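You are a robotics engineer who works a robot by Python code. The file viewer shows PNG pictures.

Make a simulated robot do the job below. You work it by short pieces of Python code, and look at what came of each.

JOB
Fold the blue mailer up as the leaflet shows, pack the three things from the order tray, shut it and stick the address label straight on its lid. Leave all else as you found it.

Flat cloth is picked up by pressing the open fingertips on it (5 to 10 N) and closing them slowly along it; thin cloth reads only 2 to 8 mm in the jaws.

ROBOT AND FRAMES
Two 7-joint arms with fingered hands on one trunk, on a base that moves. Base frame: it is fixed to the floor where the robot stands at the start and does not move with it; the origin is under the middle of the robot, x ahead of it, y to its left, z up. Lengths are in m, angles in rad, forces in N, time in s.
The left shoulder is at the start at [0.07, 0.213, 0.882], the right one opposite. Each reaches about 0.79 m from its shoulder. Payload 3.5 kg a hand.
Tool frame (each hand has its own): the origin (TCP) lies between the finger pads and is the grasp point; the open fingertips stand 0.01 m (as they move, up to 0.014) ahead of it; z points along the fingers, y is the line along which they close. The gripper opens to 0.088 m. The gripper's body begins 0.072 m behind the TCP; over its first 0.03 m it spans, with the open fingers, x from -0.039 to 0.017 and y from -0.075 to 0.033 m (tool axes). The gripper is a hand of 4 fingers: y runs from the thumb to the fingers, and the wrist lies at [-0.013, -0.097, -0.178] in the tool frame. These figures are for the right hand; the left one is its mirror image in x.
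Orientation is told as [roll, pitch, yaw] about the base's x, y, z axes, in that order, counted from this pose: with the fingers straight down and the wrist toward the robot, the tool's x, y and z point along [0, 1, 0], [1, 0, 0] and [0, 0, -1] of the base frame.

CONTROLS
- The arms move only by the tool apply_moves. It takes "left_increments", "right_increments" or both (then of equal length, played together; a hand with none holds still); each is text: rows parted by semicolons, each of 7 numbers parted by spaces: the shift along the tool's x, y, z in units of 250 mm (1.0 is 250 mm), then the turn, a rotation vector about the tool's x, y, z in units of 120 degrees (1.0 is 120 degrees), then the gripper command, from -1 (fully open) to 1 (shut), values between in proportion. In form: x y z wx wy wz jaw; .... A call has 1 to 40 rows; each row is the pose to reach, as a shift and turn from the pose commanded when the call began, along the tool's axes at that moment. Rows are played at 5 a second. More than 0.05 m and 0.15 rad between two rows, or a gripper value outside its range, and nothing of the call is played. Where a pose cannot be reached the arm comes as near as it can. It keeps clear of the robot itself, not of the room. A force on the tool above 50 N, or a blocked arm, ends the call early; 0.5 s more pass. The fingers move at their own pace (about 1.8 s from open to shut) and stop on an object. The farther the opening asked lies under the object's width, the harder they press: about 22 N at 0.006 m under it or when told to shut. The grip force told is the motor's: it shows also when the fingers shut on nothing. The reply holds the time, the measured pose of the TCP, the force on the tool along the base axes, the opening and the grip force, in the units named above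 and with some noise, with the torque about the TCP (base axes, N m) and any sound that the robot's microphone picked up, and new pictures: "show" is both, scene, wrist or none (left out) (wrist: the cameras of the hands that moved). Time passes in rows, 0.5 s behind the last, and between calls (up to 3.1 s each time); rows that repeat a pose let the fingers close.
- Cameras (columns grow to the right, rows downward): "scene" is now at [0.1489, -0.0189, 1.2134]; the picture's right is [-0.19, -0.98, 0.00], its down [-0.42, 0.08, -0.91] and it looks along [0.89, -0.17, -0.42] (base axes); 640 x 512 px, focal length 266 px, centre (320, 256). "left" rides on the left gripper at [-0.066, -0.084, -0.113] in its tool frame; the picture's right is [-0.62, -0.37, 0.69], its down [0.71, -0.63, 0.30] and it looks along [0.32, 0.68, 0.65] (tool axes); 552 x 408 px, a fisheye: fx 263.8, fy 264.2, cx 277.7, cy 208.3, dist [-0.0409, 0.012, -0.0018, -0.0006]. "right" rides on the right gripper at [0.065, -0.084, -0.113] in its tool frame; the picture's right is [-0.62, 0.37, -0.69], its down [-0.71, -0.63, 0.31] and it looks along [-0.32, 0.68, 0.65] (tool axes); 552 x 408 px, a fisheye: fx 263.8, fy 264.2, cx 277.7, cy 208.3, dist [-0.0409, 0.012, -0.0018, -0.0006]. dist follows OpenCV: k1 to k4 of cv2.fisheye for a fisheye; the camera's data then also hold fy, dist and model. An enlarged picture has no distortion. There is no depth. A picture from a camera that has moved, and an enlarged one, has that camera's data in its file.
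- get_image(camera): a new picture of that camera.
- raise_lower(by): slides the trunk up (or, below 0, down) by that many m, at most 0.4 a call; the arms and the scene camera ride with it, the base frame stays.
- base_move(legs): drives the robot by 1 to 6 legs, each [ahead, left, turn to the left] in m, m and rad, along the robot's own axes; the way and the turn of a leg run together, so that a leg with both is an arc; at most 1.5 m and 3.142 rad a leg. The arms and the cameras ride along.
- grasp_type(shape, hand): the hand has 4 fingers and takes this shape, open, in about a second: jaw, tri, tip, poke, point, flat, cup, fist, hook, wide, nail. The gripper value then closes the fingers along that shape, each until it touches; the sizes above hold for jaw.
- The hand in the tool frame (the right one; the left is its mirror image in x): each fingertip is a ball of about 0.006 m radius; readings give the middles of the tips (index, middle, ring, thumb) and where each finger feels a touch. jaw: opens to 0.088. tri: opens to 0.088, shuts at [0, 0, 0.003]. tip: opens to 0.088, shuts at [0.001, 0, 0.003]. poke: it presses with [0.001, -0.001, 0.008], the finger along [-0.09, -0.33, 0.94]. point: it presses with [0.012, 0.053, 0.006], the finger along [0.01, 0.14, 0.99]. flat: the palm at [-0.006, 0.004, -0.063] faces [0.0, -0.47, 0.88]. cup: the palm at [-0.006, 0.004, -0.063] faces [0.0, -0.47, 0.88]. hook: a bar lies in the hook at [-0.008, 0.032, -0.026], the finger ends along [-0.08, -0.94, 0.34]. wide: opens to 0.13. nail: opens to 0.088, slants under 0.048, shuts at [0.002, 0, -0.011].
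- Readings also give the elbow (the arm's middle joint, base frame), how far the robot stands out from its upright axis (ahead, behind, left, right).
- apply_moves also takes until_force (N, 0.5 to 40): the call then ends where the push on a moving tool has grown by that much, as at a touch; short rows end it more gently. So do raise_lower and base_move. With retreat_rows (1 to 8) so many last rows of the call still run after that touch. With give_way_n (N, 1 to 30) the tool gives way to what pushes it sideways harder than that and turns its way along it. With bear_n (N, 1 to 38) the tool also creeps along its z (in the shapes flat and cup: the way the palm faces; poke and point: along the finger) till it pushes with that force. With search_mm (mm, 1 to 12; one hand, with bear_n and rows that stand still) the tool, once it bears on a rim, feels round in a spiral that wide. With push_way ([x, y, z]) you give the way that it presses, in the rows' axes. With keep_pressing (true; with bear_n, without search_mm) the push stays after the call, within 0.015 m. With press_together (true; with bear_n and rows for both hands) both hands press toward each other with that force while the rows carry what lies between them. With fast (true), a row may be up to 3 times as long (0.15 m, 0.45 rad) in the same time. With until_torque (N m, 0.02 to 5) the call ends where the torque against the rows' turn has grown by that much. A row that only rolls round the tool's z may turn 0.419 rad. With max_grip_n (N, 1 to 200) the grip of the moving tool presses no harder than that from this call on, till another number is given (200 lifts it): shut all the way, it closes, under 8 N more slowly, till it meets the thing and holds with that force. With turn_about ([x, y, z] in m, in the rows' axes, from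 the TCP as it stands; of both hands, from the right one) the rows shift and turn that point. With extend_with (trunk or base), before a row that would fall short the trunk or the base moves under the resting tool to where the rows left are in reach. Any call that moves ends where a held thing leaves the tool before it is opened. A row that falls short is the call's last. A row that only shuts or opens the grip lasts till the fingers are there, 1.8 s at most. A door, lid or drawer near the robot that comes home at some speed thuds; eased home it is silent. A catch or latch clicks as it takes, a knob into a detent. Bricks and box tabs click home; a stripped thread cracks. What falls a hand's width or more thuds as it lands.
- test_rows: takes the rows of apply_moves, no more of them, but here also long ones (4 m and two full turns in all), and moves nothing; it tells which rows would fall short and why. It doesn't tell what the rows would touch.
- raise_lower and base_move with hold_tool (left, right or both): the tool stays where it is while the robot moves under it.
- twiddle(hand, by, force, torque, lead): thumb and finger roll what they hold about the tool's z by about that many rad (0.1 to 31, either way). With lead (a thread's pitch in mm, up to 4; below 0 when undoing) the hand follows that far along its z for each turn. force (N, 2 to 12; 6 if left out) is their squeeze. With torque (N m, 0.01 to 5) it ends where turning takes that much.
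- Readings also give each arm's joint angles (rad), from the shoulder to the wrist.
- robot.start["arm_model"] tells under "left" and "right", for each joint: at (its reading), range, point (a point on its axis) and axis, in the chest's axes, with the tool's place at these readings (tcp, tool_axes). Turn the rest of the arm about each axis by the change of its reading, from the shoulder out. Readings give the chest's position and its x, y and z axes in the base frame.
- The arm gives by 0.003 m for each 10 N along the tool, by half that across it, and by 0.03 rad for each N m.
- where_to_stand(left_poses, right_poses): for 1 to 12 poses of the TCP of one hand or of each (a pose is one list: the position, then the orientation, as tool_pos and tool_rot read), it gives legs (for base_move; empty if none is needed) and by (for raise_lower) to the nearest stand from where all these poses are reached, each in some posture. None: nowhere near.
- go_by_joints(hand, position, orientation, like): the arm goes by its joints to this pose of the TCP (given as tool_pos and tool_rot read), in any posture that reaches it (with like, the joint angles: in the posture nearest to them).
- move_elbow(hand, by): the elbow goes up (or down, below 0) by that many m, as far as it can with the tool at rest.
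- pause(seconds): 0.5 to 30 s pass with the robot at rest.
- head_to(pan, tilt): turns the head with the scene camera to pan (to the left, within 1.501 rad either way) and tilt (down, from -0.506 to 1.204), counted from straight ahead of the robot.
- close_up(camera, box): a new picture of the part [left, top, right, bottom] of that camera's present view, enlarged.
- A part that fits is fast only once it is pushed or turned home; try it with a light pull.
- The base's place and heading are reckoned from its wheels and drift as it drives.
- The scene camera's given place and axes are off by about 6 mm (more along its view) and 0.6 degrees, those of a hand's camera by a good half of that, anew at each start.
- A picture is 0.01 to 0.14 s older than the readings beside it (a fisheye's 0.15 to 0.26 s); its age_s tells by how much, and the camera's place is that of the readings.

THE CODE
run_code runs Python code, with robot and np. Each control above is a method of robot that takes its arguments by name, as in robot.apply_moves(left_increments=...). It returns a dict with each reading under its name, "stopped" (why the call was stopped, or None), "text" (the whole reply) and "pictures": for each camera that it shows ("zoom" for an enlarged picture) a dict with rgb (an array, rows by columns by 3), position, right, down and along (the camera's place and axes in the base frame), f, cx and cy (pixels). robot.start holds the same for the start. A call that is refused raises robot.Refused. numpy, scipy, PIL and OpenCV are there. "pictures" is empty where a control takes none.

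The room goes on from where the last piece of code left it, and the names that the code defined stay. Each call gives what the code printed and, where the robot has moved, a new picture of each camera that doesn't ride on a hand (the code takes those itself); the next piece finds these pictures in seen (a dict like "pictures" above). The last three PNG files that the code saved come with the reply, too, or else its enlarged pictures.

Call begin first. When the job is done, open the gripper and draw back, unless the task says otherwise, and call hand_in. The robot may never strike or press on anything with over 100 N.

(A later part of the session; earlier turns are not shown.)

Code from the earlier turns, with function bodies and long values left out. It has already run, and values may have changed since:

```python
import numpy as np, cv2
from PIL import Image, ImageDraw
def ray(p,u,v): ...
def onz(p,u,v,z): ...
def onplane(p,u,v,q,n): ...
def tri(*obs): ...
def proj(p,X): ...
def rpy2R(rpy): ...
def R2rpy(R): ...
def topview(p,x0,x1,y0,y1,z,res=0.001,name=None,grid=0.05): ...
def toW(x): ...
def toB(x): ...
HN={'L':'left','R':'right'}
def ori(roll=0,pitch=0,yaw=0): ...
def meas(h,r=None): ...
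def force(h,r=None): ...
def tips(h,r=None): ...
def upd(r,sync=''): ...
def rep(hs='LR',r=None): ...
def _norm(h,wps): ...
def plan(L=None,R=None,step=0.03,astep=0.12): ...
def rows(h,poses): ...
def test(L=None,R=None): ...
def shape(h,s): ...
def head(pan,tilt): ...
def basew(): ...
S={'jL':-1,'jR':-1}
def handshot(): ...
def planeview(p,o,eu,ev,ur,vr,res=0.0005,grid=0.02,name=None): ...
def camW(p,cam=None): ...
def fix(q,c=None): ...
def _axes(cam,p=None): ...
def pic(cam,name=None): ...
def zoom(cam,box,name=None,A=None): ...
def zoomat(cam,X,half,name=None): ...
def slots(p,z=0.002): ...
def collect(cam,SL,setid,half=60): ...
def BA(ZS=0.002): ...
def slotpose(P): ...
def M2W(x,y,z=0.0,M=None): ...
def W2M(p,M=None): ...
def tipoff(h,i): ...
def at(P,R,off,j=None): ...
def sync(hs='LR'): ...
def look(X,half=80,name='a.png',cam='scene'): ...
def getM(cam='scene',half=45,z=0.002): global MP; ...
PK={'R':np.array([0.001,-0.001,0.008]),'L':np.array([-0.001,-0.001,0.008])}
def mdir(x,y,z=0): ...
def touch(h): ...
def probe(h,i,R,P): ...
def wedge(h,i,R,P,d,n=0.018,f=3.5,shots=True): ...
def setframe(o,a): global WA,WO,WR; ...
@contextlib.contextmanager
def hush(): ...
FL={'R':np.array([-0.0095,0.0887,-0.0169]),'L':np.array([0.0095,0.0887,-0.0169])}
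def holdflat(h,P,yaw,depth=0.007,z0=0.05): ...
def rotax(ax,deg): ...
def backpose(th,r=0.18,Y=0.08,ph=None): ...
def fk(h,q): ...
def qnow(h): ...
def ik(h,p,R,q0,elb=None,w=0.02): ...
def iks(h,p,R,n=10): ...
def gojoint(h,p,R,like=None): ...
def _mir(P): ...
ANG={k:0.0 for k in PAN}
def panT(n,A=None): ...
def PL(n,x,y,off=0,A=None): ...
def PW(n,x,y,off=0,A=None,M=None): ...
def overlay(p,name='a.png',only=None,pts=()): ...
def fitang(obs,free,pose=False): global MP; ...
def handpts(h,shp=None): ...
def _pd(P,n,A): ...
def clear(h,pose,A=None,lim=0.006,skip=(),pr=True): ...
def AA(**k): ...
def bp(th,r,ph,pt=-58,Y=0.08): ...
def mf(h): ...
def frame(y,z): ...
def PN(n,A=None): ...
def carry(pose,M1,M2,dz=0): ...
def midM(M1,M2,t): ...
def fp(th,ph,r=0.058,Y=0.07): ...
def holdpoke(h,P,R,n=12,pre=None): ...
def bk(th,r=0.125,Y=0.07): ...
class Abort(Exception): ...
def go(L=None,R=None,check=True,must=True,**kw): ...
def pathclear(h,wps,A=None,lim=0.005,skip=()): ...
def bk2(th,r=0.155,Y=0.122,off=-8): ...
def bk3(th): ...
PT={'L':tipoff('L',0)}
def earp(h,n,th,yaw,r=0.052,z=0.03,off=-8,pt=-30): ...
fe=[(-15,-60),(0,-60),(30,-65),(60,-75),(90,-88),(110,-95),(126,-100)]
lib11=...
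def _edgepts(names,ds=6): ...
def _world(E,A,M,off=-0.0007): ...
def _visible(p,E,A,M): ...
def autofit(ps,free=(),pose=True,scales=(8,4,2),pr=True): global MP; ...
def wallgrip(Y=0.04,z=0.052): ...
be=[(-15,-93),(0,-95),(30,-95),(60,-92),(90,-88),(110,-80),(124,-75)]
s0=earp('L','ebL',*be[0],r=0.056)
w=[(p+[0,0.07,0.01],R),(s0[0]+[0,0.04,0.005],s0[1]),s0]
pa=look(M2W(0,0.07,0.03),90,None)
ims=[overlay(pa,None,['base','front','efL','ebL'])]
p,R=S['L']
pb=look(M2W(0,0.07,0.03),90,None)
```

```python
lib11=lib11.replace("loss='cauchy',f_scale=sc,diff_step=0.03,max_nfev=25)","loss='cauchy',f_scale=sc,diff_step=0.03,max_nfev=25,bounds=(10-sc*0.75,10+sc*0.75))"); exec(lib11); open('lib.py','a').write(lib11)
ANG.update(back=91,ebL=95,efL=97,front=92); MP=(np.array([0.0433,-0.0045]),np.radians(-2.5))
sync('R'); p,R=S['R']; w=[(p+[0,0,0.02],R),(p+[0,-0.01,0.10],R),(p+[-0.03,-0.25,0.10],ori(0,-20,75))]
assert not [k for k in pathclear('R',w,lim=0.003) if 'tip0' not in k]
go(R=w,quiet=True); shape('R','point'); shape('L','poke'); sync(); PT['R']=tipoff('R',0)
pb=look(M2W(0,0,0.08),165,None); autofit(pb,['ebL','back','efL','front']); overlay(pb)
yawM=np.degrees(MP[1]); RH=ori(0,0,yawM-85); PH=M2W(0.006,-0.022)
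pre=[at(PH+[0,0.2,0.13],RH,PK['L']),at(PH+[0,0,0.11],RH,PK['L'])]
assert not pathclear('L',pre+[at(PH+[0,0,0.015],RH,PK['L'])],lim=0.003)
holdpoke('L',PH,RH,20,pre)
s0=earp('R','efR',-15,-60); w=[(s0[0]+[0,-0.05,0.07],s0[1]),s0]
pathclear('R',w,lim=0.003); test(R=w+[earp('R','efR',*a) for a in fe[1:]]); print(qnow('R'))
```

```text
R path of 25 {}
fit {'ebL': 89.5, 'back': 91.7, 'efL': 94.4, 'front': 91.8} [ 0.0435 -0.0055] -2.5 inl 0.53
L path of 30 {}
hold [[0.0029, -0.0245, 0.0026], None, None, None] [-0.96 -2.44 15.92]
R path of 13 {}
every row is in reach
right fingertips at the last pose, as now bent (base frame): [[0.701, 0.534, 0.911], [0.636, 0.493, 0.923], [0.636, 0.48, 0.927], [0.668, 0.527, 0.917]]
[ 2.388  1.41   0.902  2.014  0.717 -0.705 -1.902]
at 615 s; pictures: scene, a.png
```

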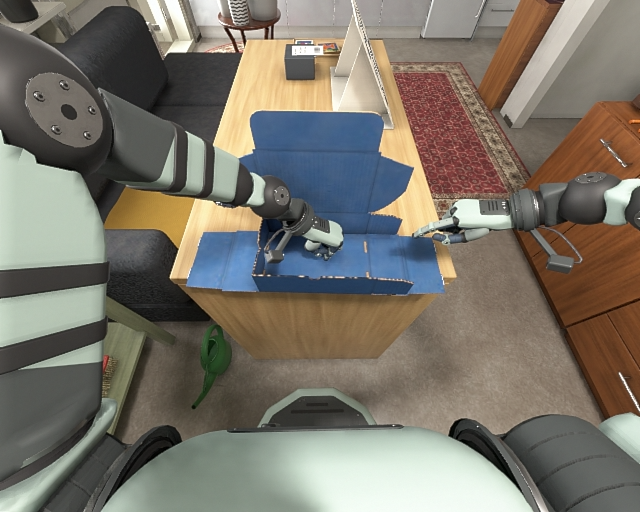

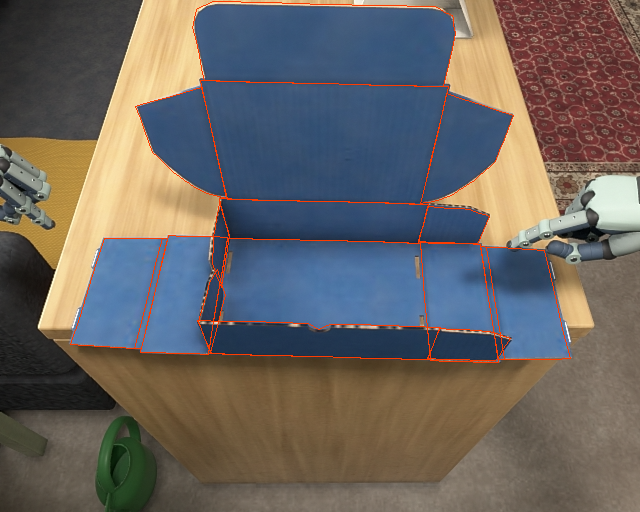

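```python
go(R=w,quiet=True)
go(R=[earp('R','efR',*a) for a in fe[1:4]],step=0.005,hold=3,quiet=True); print(mf('R'),touch('R'),mf('L'))
ANG['efR']=60; pb=look(M2W(0,-0.05,0.04),130,None); old=MP; autofit(pb,['front','efR'])
assert np.linalg.norm(old[0]-MP[0])<0.005 and abs(old[1]-MP[1])<0.03
go(R=[earp('R','efR',*a) for a in [(90,-88),(110,-95),(126,-100)]],step=0.005,hold=10,quiet=True); print(mf('R'),touch('R'))
ANG['efR']=127; pa=look(M2W(0,-0.07,0.03),90,None); autofit(pa,['efR']); ims=[overlay(pa,None,['base','front','efR','ebR'])]
go(R=[earp('R','efR',*a) for a in [(100,-92),(70,-85)]],step=0.008,hold=1,quiet=True)
ANG['efR']=95; pb=look(M2W(0,-0.07,0.03),90,None); autofit(pb,['efR','front']); ims.append(overlay(pb,None,['base','front','efR','ebR'])); Image.fromarray(np.hstack(ims)).save('a.png')
p,R=S['R']; s0=earp('R','ebR',*be[0],r=0.056); w=[(p+[0,-0.07,0.01],R),(s0[0]+[0,-0.04,0.005],s0[1]),s0]
pathclear('R',w,lim=0.003); test(R=w+[earp('R','ebR',*a) for a in be[1:]])
```

```text
[-0.54 -0.61  0.32] [[-0.0297, -0.1462, 0.0306], None, None, None] [-2.89  2.53 21.56]
fit {'front': 91.8, 'efR': 59.8} [ 0.0437 -0.0062] -2.3 inl 0.55
[ 0.4  -0.86  0.09] [[-0.0331, -0.0896, 0.0298], None, None, None]
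fit {'efR': 124.4} [ 0.0433 -0.0058] -2.2 inl 0.62
fit {'efR': 98.5, 'front': 90.7} [ 0.0435 -0.0063] -2.1 inl 0.65
R path of 18 {}
every row is in reach
right fingertips at the last pose, as now bent (base frame): [[0.706, 0.474, 0.911], [0.629, 0.465, 0.923], [0.623, 0.452, 0.927], [0.673, 0.481, 0.918]]
at 631 s; pictures: scene, a.png
```

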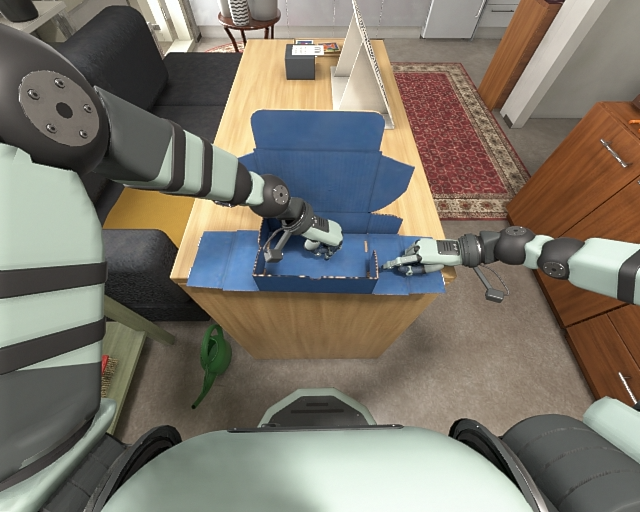

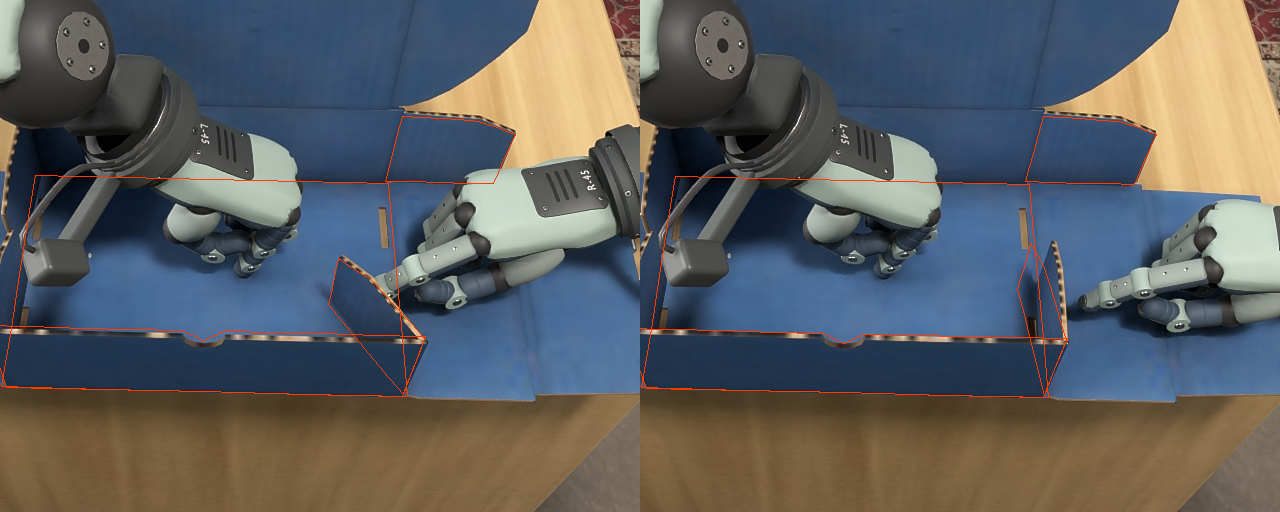

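```python
ANG['front']=92
go(R=[earp('R','efR',*a) for a in [(90,-88),(110,-95),(125,-100),(134,-103)]],step=0.005,hold=12,quiet=True); print(mf('R'),touch('R'))
go(R=[earp('R','efR',*a) for a in [(100,-92),(70,-85)]],step=0.008,hold=1,quiet=True)
ANG['efR']=94; p,R=S['R']; w=[(p+[0,-0.07,0.01],R),(s0[0]+[0,-0.04,0.005],s0[1]),s0]
go(R=w,quiet=True,step=0.02)
go(R=[earp('R','ebR',*a,r=0.055) for a in be[1:4]],step=0.005,hold=3,quiet=True); print(mf('R'),touch('R'),mf('L'))
ANG.update(ebR=60,back=93); pb=look(M2W(0,-0.05,0.06),130,None); old=MP; autofit(pb,['back','ebR','efR']); ims=[overlay(pb,None)]
assert np.linalg.norm(old[0]-MP[0])<0.005 and abs(old[1]-MP[1])<0.03
ANG['back']=92
go(R=[earp('R','ebR',*a,r=0.05) for a in [(90,-88),(110,-82),(125,-78),(133,-75)]],step=0.005,hold=12,quiet=True); print(mf('R'),touch('R'))
go(R=[earp('R','ebR',*a,r=0.05) for a in [(100,-85),(70,-88)]],step=0.008,hold=1,quiet=True)
p,R=S['R']; go(R=[(p+[0,-0.04,0.01],R),(p+[0,-0.10,0.08],R)],quiet=True)
ANG['ebR']=95; pb=look(M2W(0,-0.07,0.05),100,None); autofit(pb,['ebR','efR']); ims.append(overlay(pb,None,['base','front','efR','ebR'])); Image.fromarray(np.hstack(ims)).save('a.png')
```

```text
[ 0.56 -0.8   0.  ] [[-0.0371, -0.082, 0.0282], None, None, None]
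[ 0.74 -0.43 -0.18] [[0.0308, -0.1459, 0.0301], None, None, None] [-2.85  2.14 21.36]
fit {'back': 94.1, 'ebR': 58.0, 'efR': 99.7} [ 0.0432 -0.0062] -2.4 inl 0.54
[-0.4  -0.75  0.05] [[0.0412, -0.0837, 0.0307], None, None, None]
fit {'ebR': 95.6, 'efR': 99.3} [ 0.0431 -0.0057] -1.8 inl 0.5
at 655 s; pictures: scene, a.png
```

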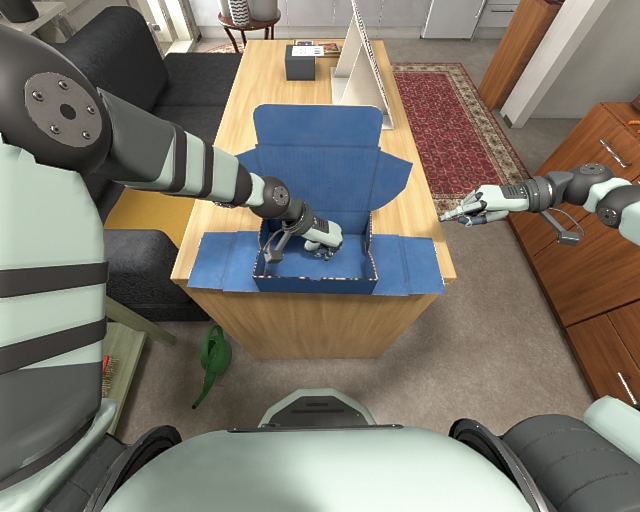

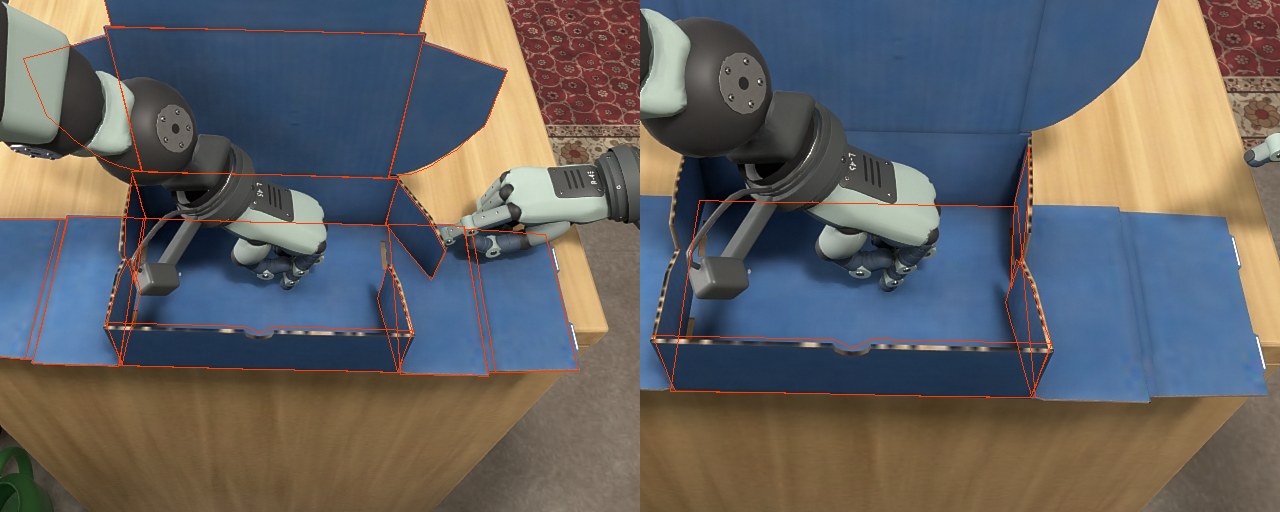

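```python
sync('L'); p,R=S['L']; go(L=[(p+[0,0,0.018],R)],quiet=True)
pb=look(M2W(0,0,0.08),165,None); ANG['back']=87; autofit(pb,['back','front']); yawM=np.degrees(MP[1])
PH=M2W(0.006,0.03); holdpoke('L',PH,ori(0,0,yawM-85),20)
def sidep(h,th,yaw,pt,X=-0.060,r=0.060,off=-8):
    sg=1 if h=='L' else -1
    return at(PW('s'+h,X*1000,sg*(120+r*1000),off,AA(**{'s'+h:th})),ori(0,pt,yawM+sg*yaw),PT[h])
sp=[(-15,-40,-95),(0,-40,-95),(15,-42,-88),(30,-46,-75),(45,-55,-60,-0.05),(60,-68,-48,-0.03),(75,-80,-38,-0.012),(88,-85,-32,0.0)]
for a in sp: print(a[0],end=''); clear('R',sidep('R',*a),AA(sR=max(a[0],0)),lim=0.005)
s0=sidep('R',*sp[0]); w=[(s0[0]+[-0.03,-0.13,0.17],ori(0,-60,55)),(s0[0]+[-0.03,-0.13,0.0],s0[1]),s0]
pathclear('R',w); test(R=w+[sidep('R',*a) for a in sp[1:]]); print(s0[0]+s0[1]@[-0.013,-0.097,-0.178],qnow('R'))
```

```text
fit {'back': 87.1, 'front': 89.5} [ 0.0439 -0.006 ] -2.4 inl 0.62
hold [[0.0026, 0.0252, 0.0029], None, None, None] [-0.88 -3.28 16.71]
-15{}
0{'tip0:sR': -2, 'dip0:sR': -1, 'dip0:tR': -1, 'dip0:iR': 2}
15{'tip0:sR': -1, 'dip0:sR': 1, 'dip0:tR': 1, 'dip0:iR': 3}
30{'tip0:sR': -1, 'dip0:sR': 1, 'dip0:tR': 1, 'dip0:iR': 2, 'pip0:iR': 5}
45{'tip0:sR': -1, 'dip0:sR': 2, 'dip0:tR': 2, 'dip0:iR': 2, 'pip0:iR': 3}
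60{'tip0:sR': -1, 'dip0:sR': 5, 'dip0:tR': 4, 'dip0:iR': 4}
75{'tip0:sR': -1}
88{'tip0:sR': -1}
R path of 30 {}
right hand would fall short: row 4, 5, 6, 12, 13 (row 4: joint 2 at its end (1 is at the shoulder); short by 0.014 m and 0.052 rad; another posture of the arm reaches the last pose; with extend_with the robot looks for a place from which the rows are in reach)
right fingertips at the last pose, as now bent (base frame): [[0.668, 0.5, 0.942], [0.594, 0.477, 0.952], [0.59, 0.464, 0.955], [0.634, 0.501, 0.947]]
[-0.1377 -0.2997 -0.185 ] [ 2.281  1.119  0.41   1.484 -0.218 -1.234 -1.724]
at 661 s; pictures: scene, 692_zoom.png
```

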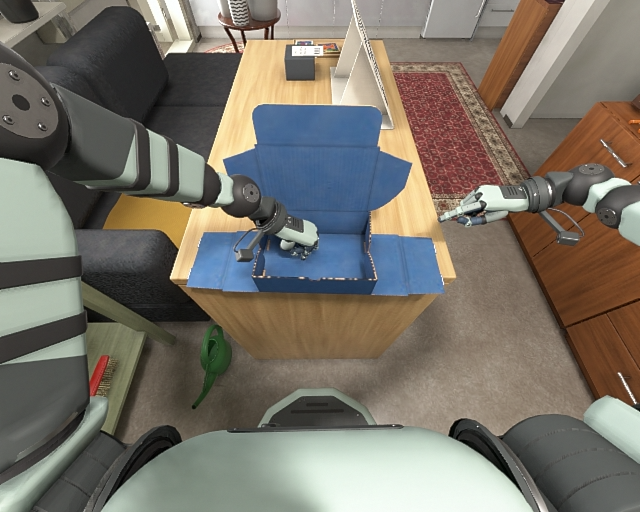

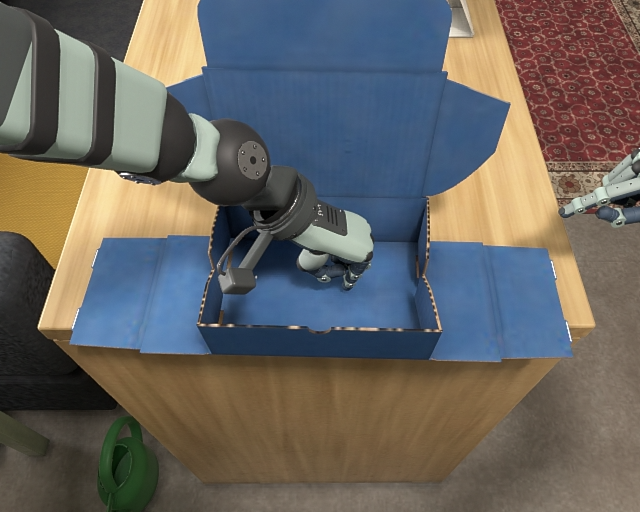

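```python
shape('R','flat'); sync('R')
def sidep(h,th,yaw,pt,X=-0.058,r=0.058,off=-8.5):
    sg=1 if h=='L' else -1
    return at(PW('s'+h,X*1000,sg*(120+r*1000),off,AA(**{'s'+h:th})),ori(0,pt,yawM+sg*yaw),FL[h])
sp=[(-15,-40,-58),(0,-40,-58),(15,-42,-55),(30,-46,-48),(45,-55,-42,-0.045),(60,-68,-36,-0.028),(75,-80,-32,-0.012),(88,-85,-30,0.0)]
for a in sp: print(a[0],end=''); clear('R',sidep('R',*a),AA(sR=max(a[0],0)),lim=0.004)
s0=sidep('R',*sp[0]); w=[(s0[0]+[-0.05,-0.11,0.17],ori(0,-45,50)),(s0[0]+[-0.05,-0.11,0.0],s0[1]),s0]
pathclear('R',w,lim=0.008); test(R=w+[sidep('R',*a) for a in sp[1:]]); print(s0[0]+s0[1]@[-0.013,-0.097,-0.178],qnow('R'))
```

```text
-15{}
0{'tip2:sR': 4, 'tip2:tR': 4}
15{'tip0:sR': 2}
30{'tip0:sR': -1}
45{'tip0:sR': -1, 'tip1:sR': 3}
60{'tip0:sR': 1, 'tip1:sR': 2}
75{'tip1:sR': 1}
88{'tip1:sR': 0}
R path of 34 {}
every row is in reach
right fingertips at the last pose, as now bent (base frame): [[0.659, 0.517, 0.937], [0.668, 0.498, 0.932], [0.662, 0.48, 0.938], [0.62, 0.539, 0.938]]
[-0.2052 -0.3236 -0.0933] [ 2.281  1.119  0.41   1.482 -0.218 -1.234 -1.724]
at 662 s; pictures: scene
```

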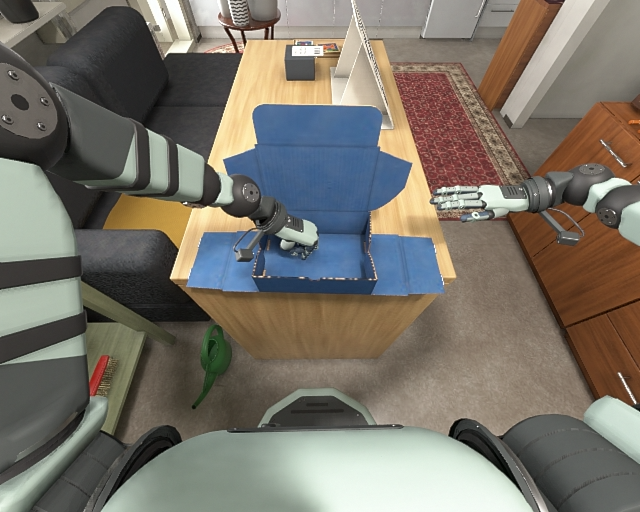

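```python
go(R=w,step=0.02,until_force=6,quiet=True); print(W2M(tips('R')[1]),tips('R')[1])
go(R=[sidep('R',*a) for a in sp[1:5]],step=0.005,astep=0.06,hold=3,quiet=True); print(mf('R'),touch('R'),mf('L'))
ANG['sR']=45; pb=look(M2W(0,-0.08,0.05),130,None); autofit(pb,['sR']); overlay(pb)
```

```text
[-0.055  -0.1723 -0.0278] [-0.0181 -0.1759 -0.0278]
[-1.16 -1.45 -1.45] [None, [-0.0437, -0.1594, 0.0399], None, None] [-2.63  8.33 23.71]
fit {'sR': 42.1} [ 0.0442 -0.0044] -2.1 inl 0.62
at 686 s; pictures: scene, a.png
```

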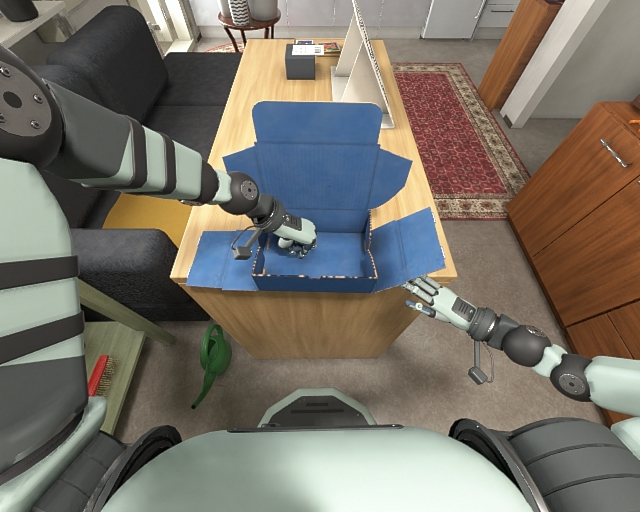

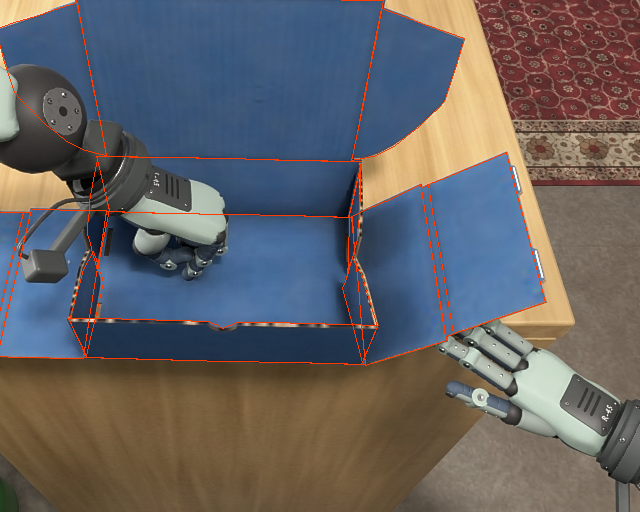

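```python
go(R=[sidep('R',*a) for a in sp[5:]+[(92,-85,-30,0.0)]],step=0.004,astep=0.05,hold=8,until_force=6,quiet=True); print(mf('R'),touch('R'),mf('L'))
ANG['sR']=89; pa=look(M2W(0,-0.08,0.07),130,None); autofit(pa,['sR']); ims=[overlay(pa,None)]
p,R=S['R']; go(R=[(p+[0,-0.06,-0.01],R),(p+[0,-0.11,0.0],R)],step=0.01,quiet=True)
ANG['sR']=60; pb=look(M2W(0,-0.08,0.07),130,None); autofit(pb,['sR'],scales=(8,8,4,2)); ims.append(overlay(pb,None)); Image.fromarray(np.hstack(ims)).save('a.png')
```

```text
[-0.15 -1.76  0.52] [None, [-0.0005, -0.1212, 0.0566], None, None] [-2.01  7.55 25.02]
fit {'sR': 90.1} [ 0.0447 -0.0046] -2.2 inl 0.62
fit {'sR': 59.3} [ 0.0448 -0.0045] -2.0 inl 0.55
at 697 s; pictures: scene, a.png
```

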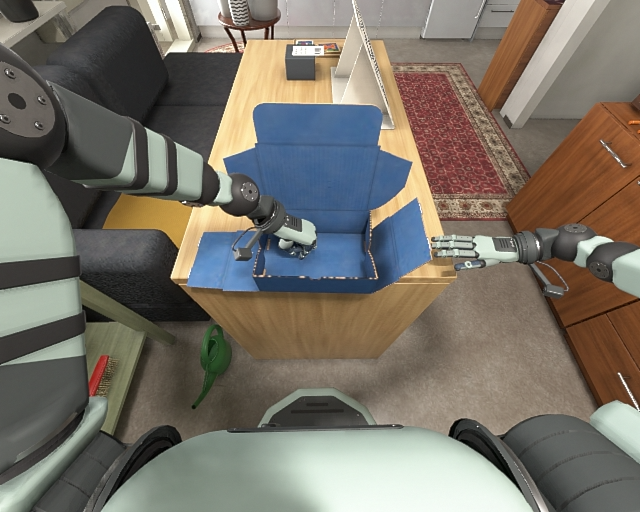

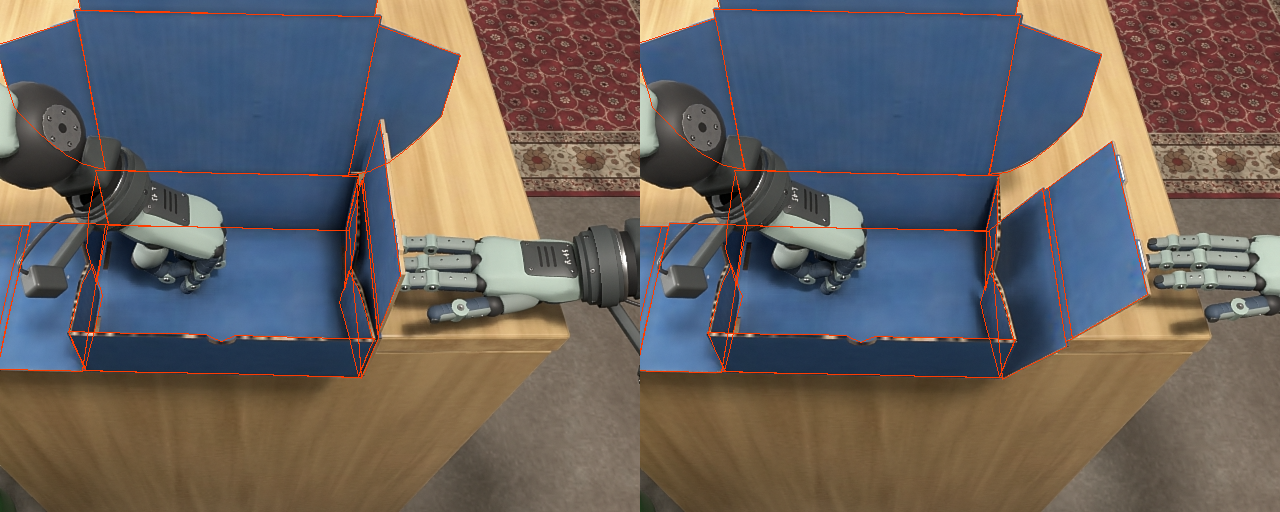

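```python
shape('R','jaw'); upd(robot.pause(seconds=1),'R')
def rollp(h,s,phi,pitch=None,zt=0.045,r=0.046,gapT=0.0,X=0.0,off=-8.5):
    sg=1 if h=='L' else -1; A=AA(**{'s'+h:s,'t'+h:phi/2,'i'+h:phi/2})
    F=PL('i'+h,X*1000,sg*(201+r*1000),off,A)
    if pitch is None:
        T=PL('s'+h,X*1000,sg*(120+zt*1000),-8.5-gapT*1000,A); d=F-T; pitch=-np.degrees(np.arctan2(d[2],abs(d[1]))); gap=np.linalg.norm(d)-0.012
    else: gap=0.088
    gap=min(gap,0.088); R=ori(0,pitch,yawM-sg*90); o=np.array([sg*0.009,gap/2+0.006,0.003])
    return at(M2W(*F),R,o,1-gap/0.044),A
RP=[dict(s=48,phi=0,pitch=-75),dict(s=60,phi=0,pitch=-70),dict(s=75,phi=14,pitch=-62),dict(s=89,phi=22,pitch=-55),dict(s=90,phi=45,pitch=-45),dict(s=90,phi=68,zt=0.045,gapT=0.008),dict(s=90,phi=90,gapT=0.003),
    dict(s=90,phi=112,zt=0.045,gapT=0.002),dict(s=90,phi=135,zt=0.04,gapT=0.002),dict(s=90,phi=155,zt=0.035,gapT=0.002),dict(s=90,phi=170,zt=0.032,gapT=0.001)]
_hp=handpts
def jawpts(h,j):
    g=(1-j)*0.022+0.006; sx=1 if h=='R' else -1
    return [[0.005*sx,g,0.002],[-0.009*sx,g,0.003],[-0.023*sx,g,0.0],[0,-g,0.002]]
def clearj(h,w,A,lim=0.003):
    k=HN[h]+'_fingertips'; old=S['r'][k]; S['r'][k]=jawpts(h,w[2])
    try: return clear(h,w,A,lim)
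    finally: S['r'][k]=old
for d in RP:
    w_,A=rollp('R',**d); print(d['s'],d['phi'],W2M(w_[0]),round(w_[2],2),np.degrees(R2rpy(w_[1])).round(),end=''); clearj('R',w_,A)
test(R=[rollp('R',**d)[0] for d in RP])
```

```text
48 0 [-0.0091 -0.2271  0.0432] -1.0 [ -0. -75.  88.]{'tip0:iR': 0, 'tip1:iR': -1, 'tip2:iR': 1, 'thumb:table': -7, 'thip:table': -9, 'thmcp:table': -7}
60 0 [-0.0091 -0.2107  0.0618] -1.0 [ -0. -70.  88.]{'tip0:iR': 0, 'tip1:iR': 0, 'tip2:iR': 1}
75 14 [-0.0091 -0.1755  0.0835] -1.0 [  0. -62.  88.]{'tip0:iR': 0, 'tip1:iR': -1, 'tip2:iR': 2}
89 22 [-0.0092 -0.1426  0.0896] -1.0 [  0. -55.  88.]{'tip0:iR': 0, 'tip1:iR': 0, 'tip2:iR': 2}
90 45 [-0.0092 -0.1282  0.0878] -1.0 [ -0. -45.  88.]{'tip0:iR': 0, 'tip1:iR': -1, 'tip2:iR': 3}
90 68 [-0.0092 -0.1086  0.0791] -0.65 [ -0. -45.  88.]{'tip0:iR': 0, 'tip1:iR': 0, 'tip2:iR': 2}
90 90 [-0.0092 -0.1019  0.0707] -0.44 [ -0. -34.  88.]{'tip0:iR': 0, 'tip1:iR': 0, 'tip2:iR': 2}
90 112 [-0.0092 -0.1004  0.0616] -0.24 [  0. -21.  88.]{'tip0:iR': 0, 'tip1:iR': -1, 'tip2:iR': 2, 'thumb:sR': 2}
90 135 [-0.0092 -0.1032  0.05  ] -0.01 [ -0. -10.  88.]{'tip0:iR': 0, 'tip1:iR': 0, 'tip2:iR': 1, 'thumb:sR': 2}
90 155 [-0.0091 -0.1084  0.0412] 0.26 [ 0. -3. 88.]{'tip0:iR': 0, 'tip1:iR': 0, 'tip2:iR': 1, 'thumb:sR': 2}
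90 170 [-0.0091 -0.1129  0.0364] 0.53 [-0.  2. 88.]{'tip0:efR': 3, 'tip0:iR': 0, 'tip1:iR': 0, 'tip2:iR': 0, 'thumb:sR': 0}
every row is in reach
right fingertips at the last pose, as now bent (base frame): [[0.734, 0.52, 0.913], [0.737, 0.506, 0.911], [0.738, 0.492, 0.915], [0.636, 0.504, 0.917]]
at 699 s; pictures: scene
```

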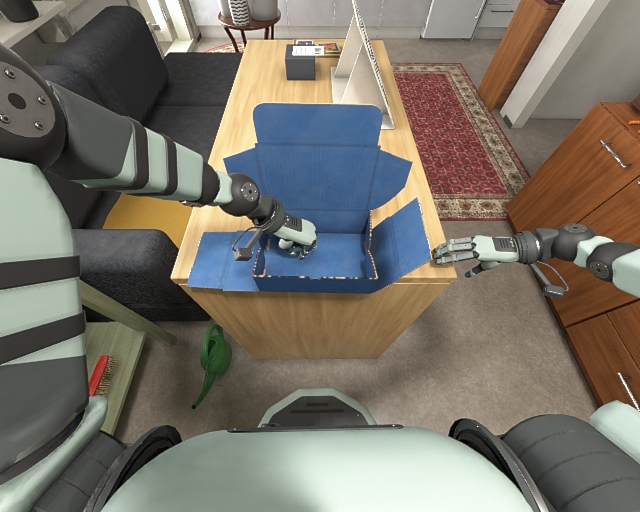

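```python
rep('R'); print(tips('R'),mf('R'))
def rollp(h,s,phi,pitch=None,zt=0.045,r=0.046,gapT=0.0,X=0.0,off=-8.5,gap=0.06):
    sg=1 if h=='L' else -1; A=AA(**{'s'+h:s,'t'+h:phi/2,'i'+h:phi/2})
    F=PL('i'+h,X*1000,sg*(201+r*1000),off,A)
    if pitch is None:
        T=PL('s'+h,X*1000,sg*(120+zt*1000),-8.5-gapT*1000,A); d=F-T; pitch=-np.degrees(np.arctan2(d[2],abs(d[1]))); gap=np.linalg.norm(d)-0.012
    gap=min(gap,0.088); R=ori(0,pitch,yawM-sg*90); o=np.array([sg*0.009,gap/2+0.006,0.003])
    return at(M2W(*F),R,o,1-gap/0.044),A
RP=[dict(s=50,phi=0,pitch=-75,gap=0.05),dict(s=60,phi=0,pitch=-70,gap=0.055),dict(s=75,phi=14,pitch=-62,gap=0.065),dict(s=89,phi=22,pitch=-55,gap=0.075),dict(s=90,phi=45,pitch=-48,gap=0.078),dict(s=90,phi=68,zt=0.045,gapT=0.008),dict(s=90,phi=90,gapT=0.003),
    dict(s=90,phi=112,zt=0.045,gapT=0.002),dict(s=90,phi=135,zt=0.04,gapT=0.002),dict(s=90,phi=155,zt=0.035,gapT=0.002),dict(s=90,phi=170,zt=0.032,gapT=0.001)]
for d in RP[:5]:
    w_,A=rollp('R',**d); clearj('R',w_,A,0.006)
p,R=S['R']; w0=rollp('R',**RP[0])[0]; w=[(p+[0,-0.02,0.07],R),(w0[0]+[0,-0.06,0.01],w0[1],w0[2]),w0]
pathclear('R',w[:2],lim=0.008)
```

```text
| left_touch: [[-0.0054, 0.0011, 0.0079], -, -, -]
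R p [ 0.0232 -0.3063  0.0006] rpy [ -0.1 -29.9  82.6] F [0.1 0.5 0. ] gap 0.0867 gf 0.0 err [0. 0. 0.] elb [-0.24 -0.49  0.28]
[[ 0.0245 -0.2617  0.0237]
 [ 0.0375 -0.2628  0.0229]
 [ 0.0519 -0.2663  0.0249]
 [ 0.0182 -0.3489 -0.0253]] [-0.05  0.08  0.06]
{'tip0:iR': 0, 'dip0:iR': 4, 'tip1:iR': 0, 'dip1:iR': 4, 'tip2:iR': 1, 'dip2:iR': 4}
{'tip0:iR': 0, 'tip1:iR': 0, 'tip2:iR': 1}
{'tip0:iR': 0, 'tip1:iR': -1, 'tip2:iR': 2}
{'tip0:iR': 0, 'tip1:iR': 0, 'tip2:iR': 2}
{'tip0:iR': 0, 'tip1:iR': -1, 'tip2:iR': 3}
R path of 11 {}
at 699 s; pictures: none, as the robot has not moved
```

```python
go(R=w,step=0.02,quiet=True,until_force=5)
ims=[]
go(R=[rollp('R',**d)[0] for d in RP[1:5]],step=0.005,astep=0.05,hold=3,quiet=True); print(mf('R'),touch('R'),mf('L'))
ANG.update(rollp('R',**RP[4])[1]); pa=look(M2W(0,-0.08,0.07),110,None); ims.append(overlay(pa,None,['base','sR','tR','iR']))
go(R=[rollp('R',**d)[0] for d in RP[5:7]],step=0.004,astep=0.05,hold=3,quiet=True); print(mf('R'),touch('R'),mf('L'))
ANG.update(rollp('R',**RP[6])[1]); pa=look(M2W(0,-0.08,0.07),110,None); ims.append(overlay(pa,None,['base','sR','tR','iR'])); Image.fromarray(np.hstack(ims)).save('a.png')
pic('right','right.png')
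```

```text
[-0.18 -2.6   0.59] [None, [0.0001, -0.0842, 0.1194], None, None] [-1.67  7.86 23.74]
[-0.28 -0.87  1.43] [None, [-0.0002, -0.0641, 0.084], None, None] [-1.8   7.59 23.69]
at 715 s; pictures: scene, a.png, right.png
```

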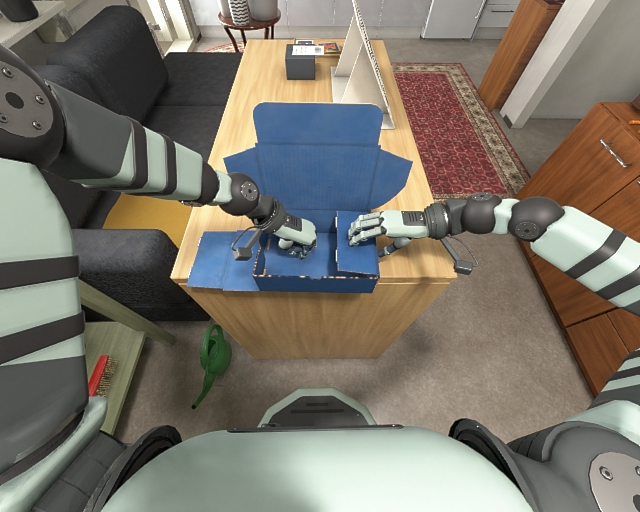

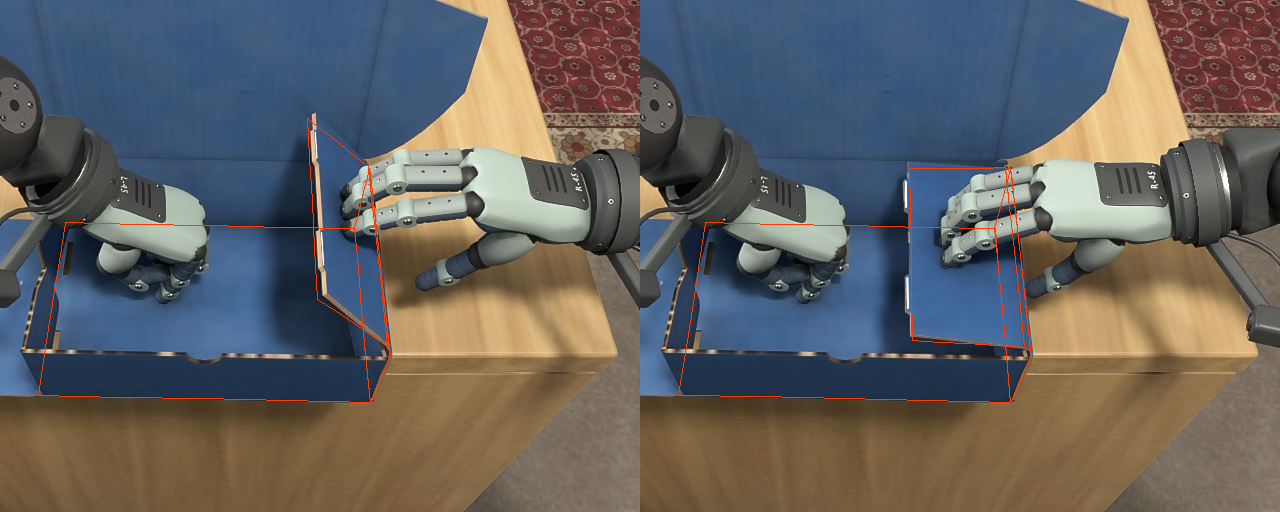

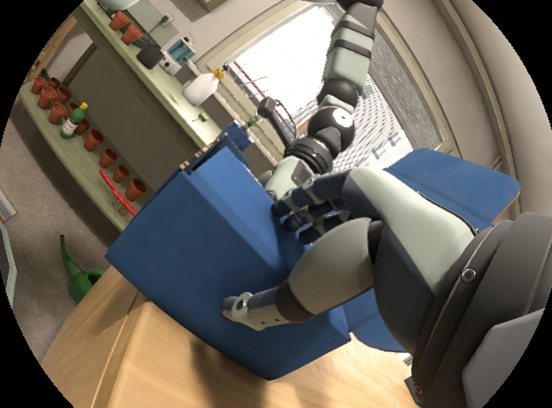

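```python
ims=[]
go(R=[rollp('R',**d)[0] for d in RP[7:9]],step=0.003,astep=0.04,hold=3,quiet=True,until_force=10); print(mf('R'),touch('R'),mf('L'),S['r']['right_gripper_force'])
ANG.update(rollp('R',**RP[8])[1]); pa=look(M2W(0,-0.08,0.05),80,None); ims.append(overlay(pa,None,['base','sR','tR','iR']))
go(R=[rollp('R',**d)[0] for d in RP[9:10]],step=0.002,astep=0.03,hold=3,quiet=True,until_force=10); print(mf('R'),touch('R'),mf('L'),S['r']['right_gripper_force'])
ANG.update(rollp('R',**RP[9])[1]); pa=look(M2W(0,-0.08,0.05),80,None); ims.append(overlay(pa,None,['base','sR','tR','iR'])); Image.fromarray(np.hstack(ims)).save('a.png')
pic('left','left.png')
```

```text
[0.66 1.22 2.65] [[-0.0145, -0.0776, 0.0482], [0.0015, -0.0767, 0.0456], None, None] [-1.98  7.5  23.69] 0.0
[0.06 0.16 2.87] [[-0.0138, -0.0895, 0.0371], None, None, [-0.0095, -0.1201, 0.0378]] [-2.25  7.21 23.81] 0.6
at 721 s; pictures: scene, a.png, left.png
```

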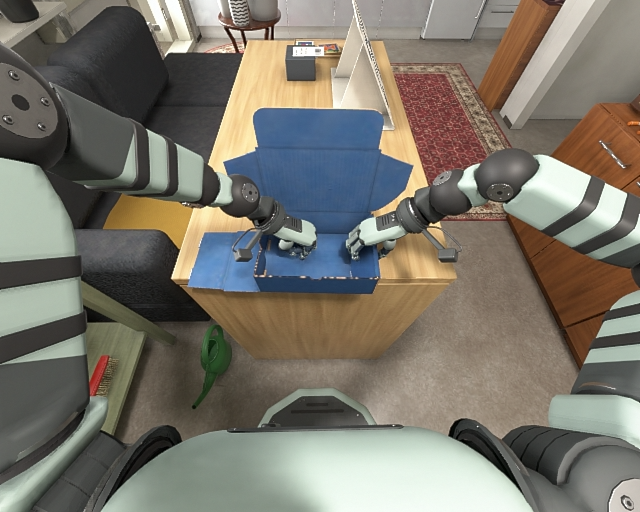

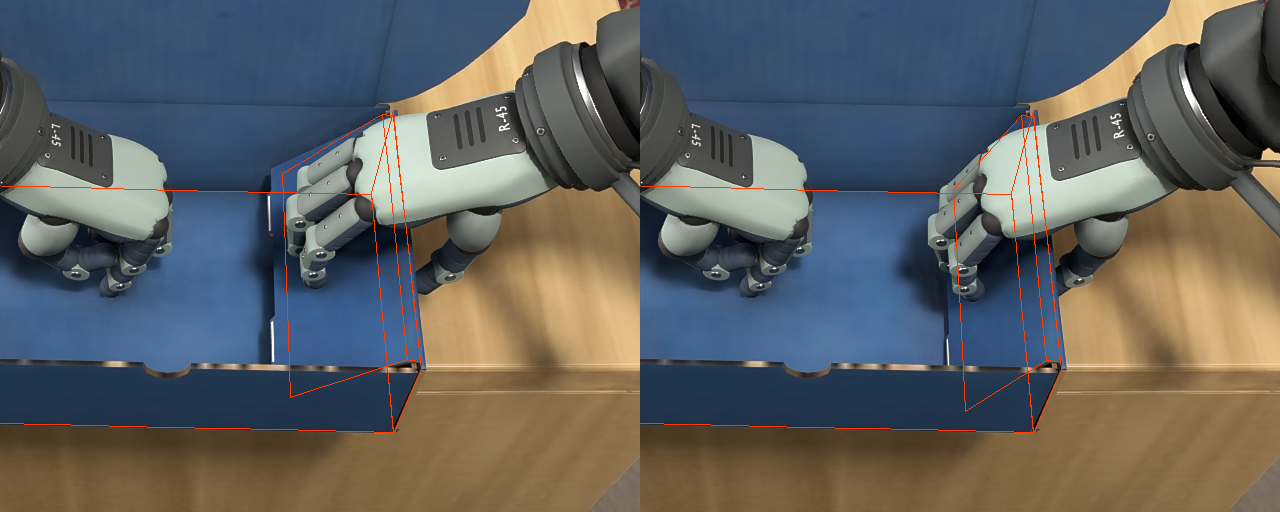

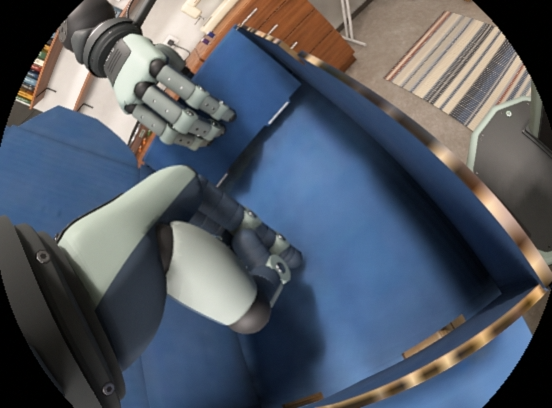

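```python
w1=rollp('R',**RP[10])[0]
go(R=[w1],step=0.002,astep=0.03,hold=3,until_force=10); print(mf('R'),touch('R'))
Rr=ori(0,0,yawM+90); c=M2W(-0.009,-0.1155,0.031)
go(R=[(c,Rr,0.7),(None,None,0.8),(None,None,0.9),(None,None,1.0)],step=0.002,hold=5,max_grip_n=15); print(mf('R'),touch('R'))
zoomat('left',M2W(0,-0.11,0.02),110,'left.png'); look(M2W(0,-0.08,0.05),80)
```

```text
| left_touch: [[-0.0047, 0.0021, 0.0089], -, -, -]
 | right_touch: [[0.0053, 0.0142, 0.0044], [-0.0083, 0.0146, 0.0047], [-0.0229, 0.0133, 0.0021], [0.0004, -0.0088, 0.0024]]
 | right joints allow a turn about the tool's z of: [5.061, -1.92]
R p [ 0.0318 -0.1151  0.0376] rpy [-0.2  1.8 87.6] F [0.4 1.2 3.7] gap 0.0219 gf 6.5 err [0.1 1.9 1.2] elb [-0.13 -0.42  0.26]
[-0.23  0.83  3.65] [[-0.0143, -0.0969, 0.0327], [-0.0006, -0.0966, 0.0325], [0.0139, -0.0979, 0.0351], [-0.0095, -0.1199, 0.0355]]
 | left_touch: [[-0.0042, 0.0032, 0.0086], -, -, -]
 | right_touch: [[0.0044, 0.0141, 0.0044], [-0.0099, 0.0137, 0.0041], [-0.0235, 0.0138, 0.0012], [-0.0007, -0.0084, 0.0008]]
 | right joints allow a turn about the tool's z of: [5.236, -1.92]
R p [ 0.0306 -0.1161  0.0365] rpy [-0.5 -0.3 87.7] F [-0.9  2.8 12.8] gap 0.0221 gf 15.1 err [-1.1  3.5  5.5] elb [-0.14 -0.43  0.26]
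[-1.    2.59 13.72] [[-0.0145, -0.0979, 0.0321], [-0.0002, -0.0984, 0.0326], [0.0134, -0.0984, 0.0356], [-0.0095, -0.1204, 0.0357]]
at 725 s; pictures: scene, left.png, a.png
```

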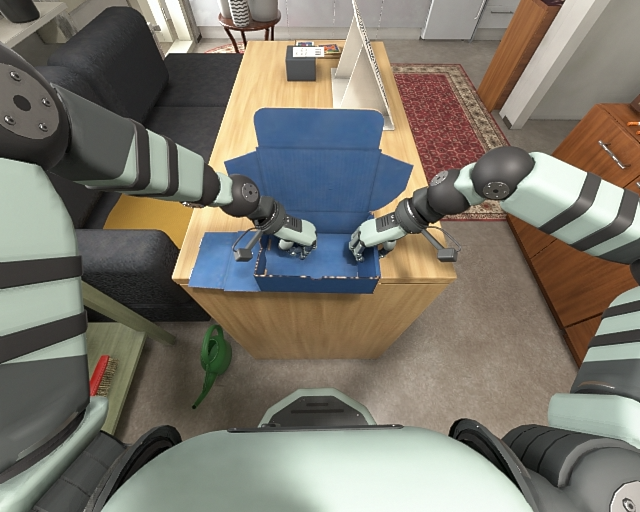

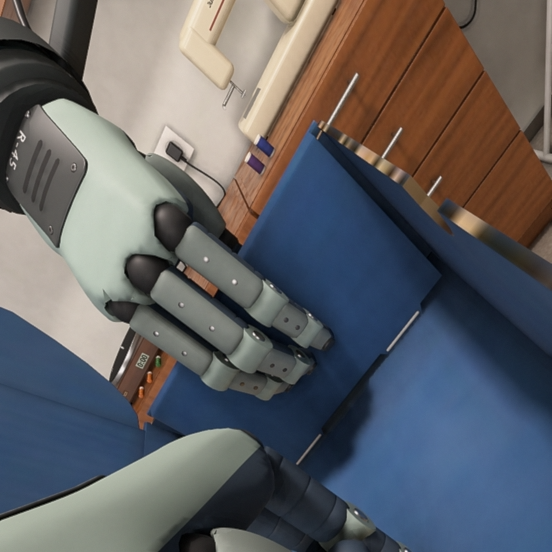

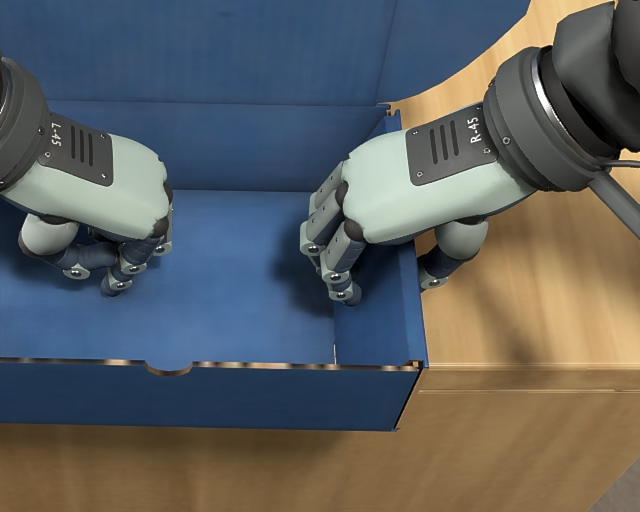

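```python
def snd():
    return [l for l in S['r']['text'].split('\n') if 'sound' in l.lower() or 'click' in l.lower() or 'heard' in l.lower()]
for k in range(7):
    go(R=[(S['R'][0]+[0,0.0004 if k<4 else 0,0.0015],)],hold=4,quiet=True,check=False)
    print(k,W2M(meas('R')[0]),mf('R'),S['r']['right_finger_gap'],S['r']['right_gripper_force'],snd())
    if S['r']['right_finger_gap']<0.012 or mf('R')[2]<-4: break
zoomat('left',M2W(0,-0.11,0.02),110,'left.png'); look(M2W(0,-0.08,0.05),80)
```

```text
0 [-0.0103 -0.112   0.0368] [-0.78  2.23 10.72] 0.022 15.4 []
1 [-0.0101 -0.1121  0.037 ] [-2.01  2.35  8.53] 0.0215 14.9 []
2 [-0.0087 -0.1125  0.0377] [-0.5   1.6   5.04] 0.0215 15.1 []
3 [-0.0087 -0.1121  0.0379] [-1.77  1.88  4.79] 0.0202 15.2 []
4 [-0.0082 -0.1112  0.0379] [-1.79  1.83  1.77] 0.0199 14.8 []
5 [-0.0091 -0.1133  0.0373] [-1.05  3.02  0.09] 0.0198 14.8 []
6 [-0.0092 -0.1138  0.0376] [ 0.08  2.61 -2.27] 0.0198 14.9 []
at 733 s; pictures: scene, left.png, a.png
```

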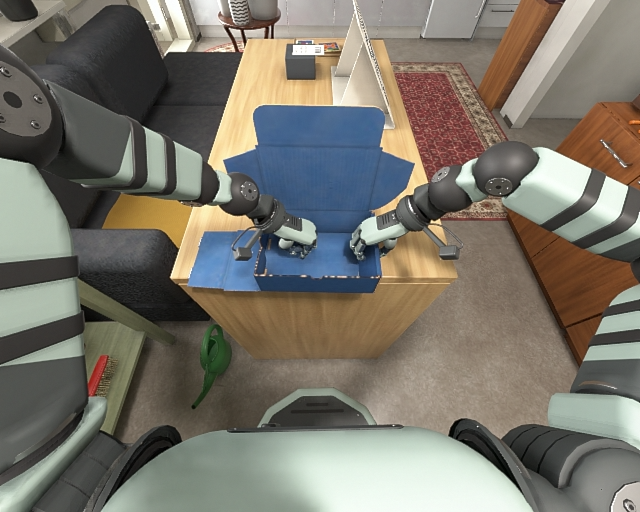

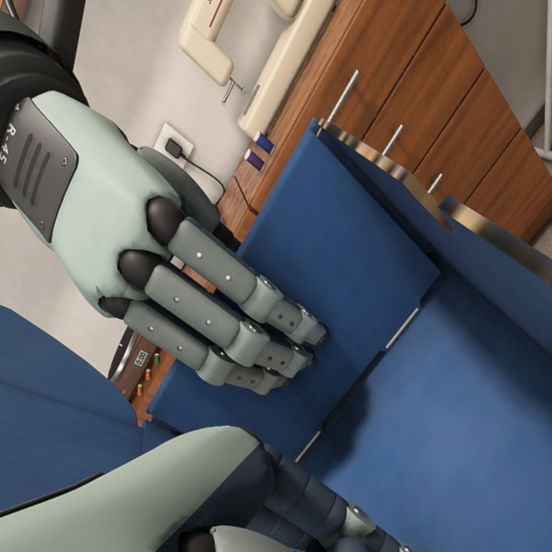

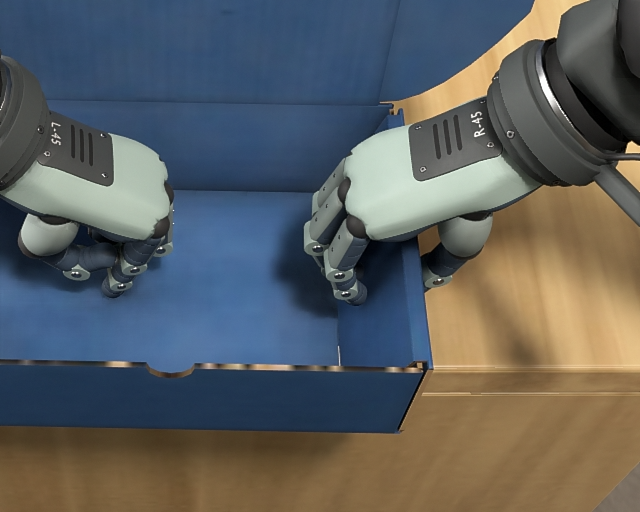

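```python
a=zoomat('left',M2W(-0.041,-0.103,0.004),40)['rgb']; b=zoomat('left',M2W(-0.07,-0.115,0.07),40)['rgb']
c=zoomat('right',M2W(-0.078,-0.12,0.05),70)['rgb']
Image.fromarray(np.hstack([a,b,c])).save('a.png'); look(M2W(-0.06,-0.11,0.05),35,'b.png')
```

```text
at 733 s; pictures: a.png, b.png
```

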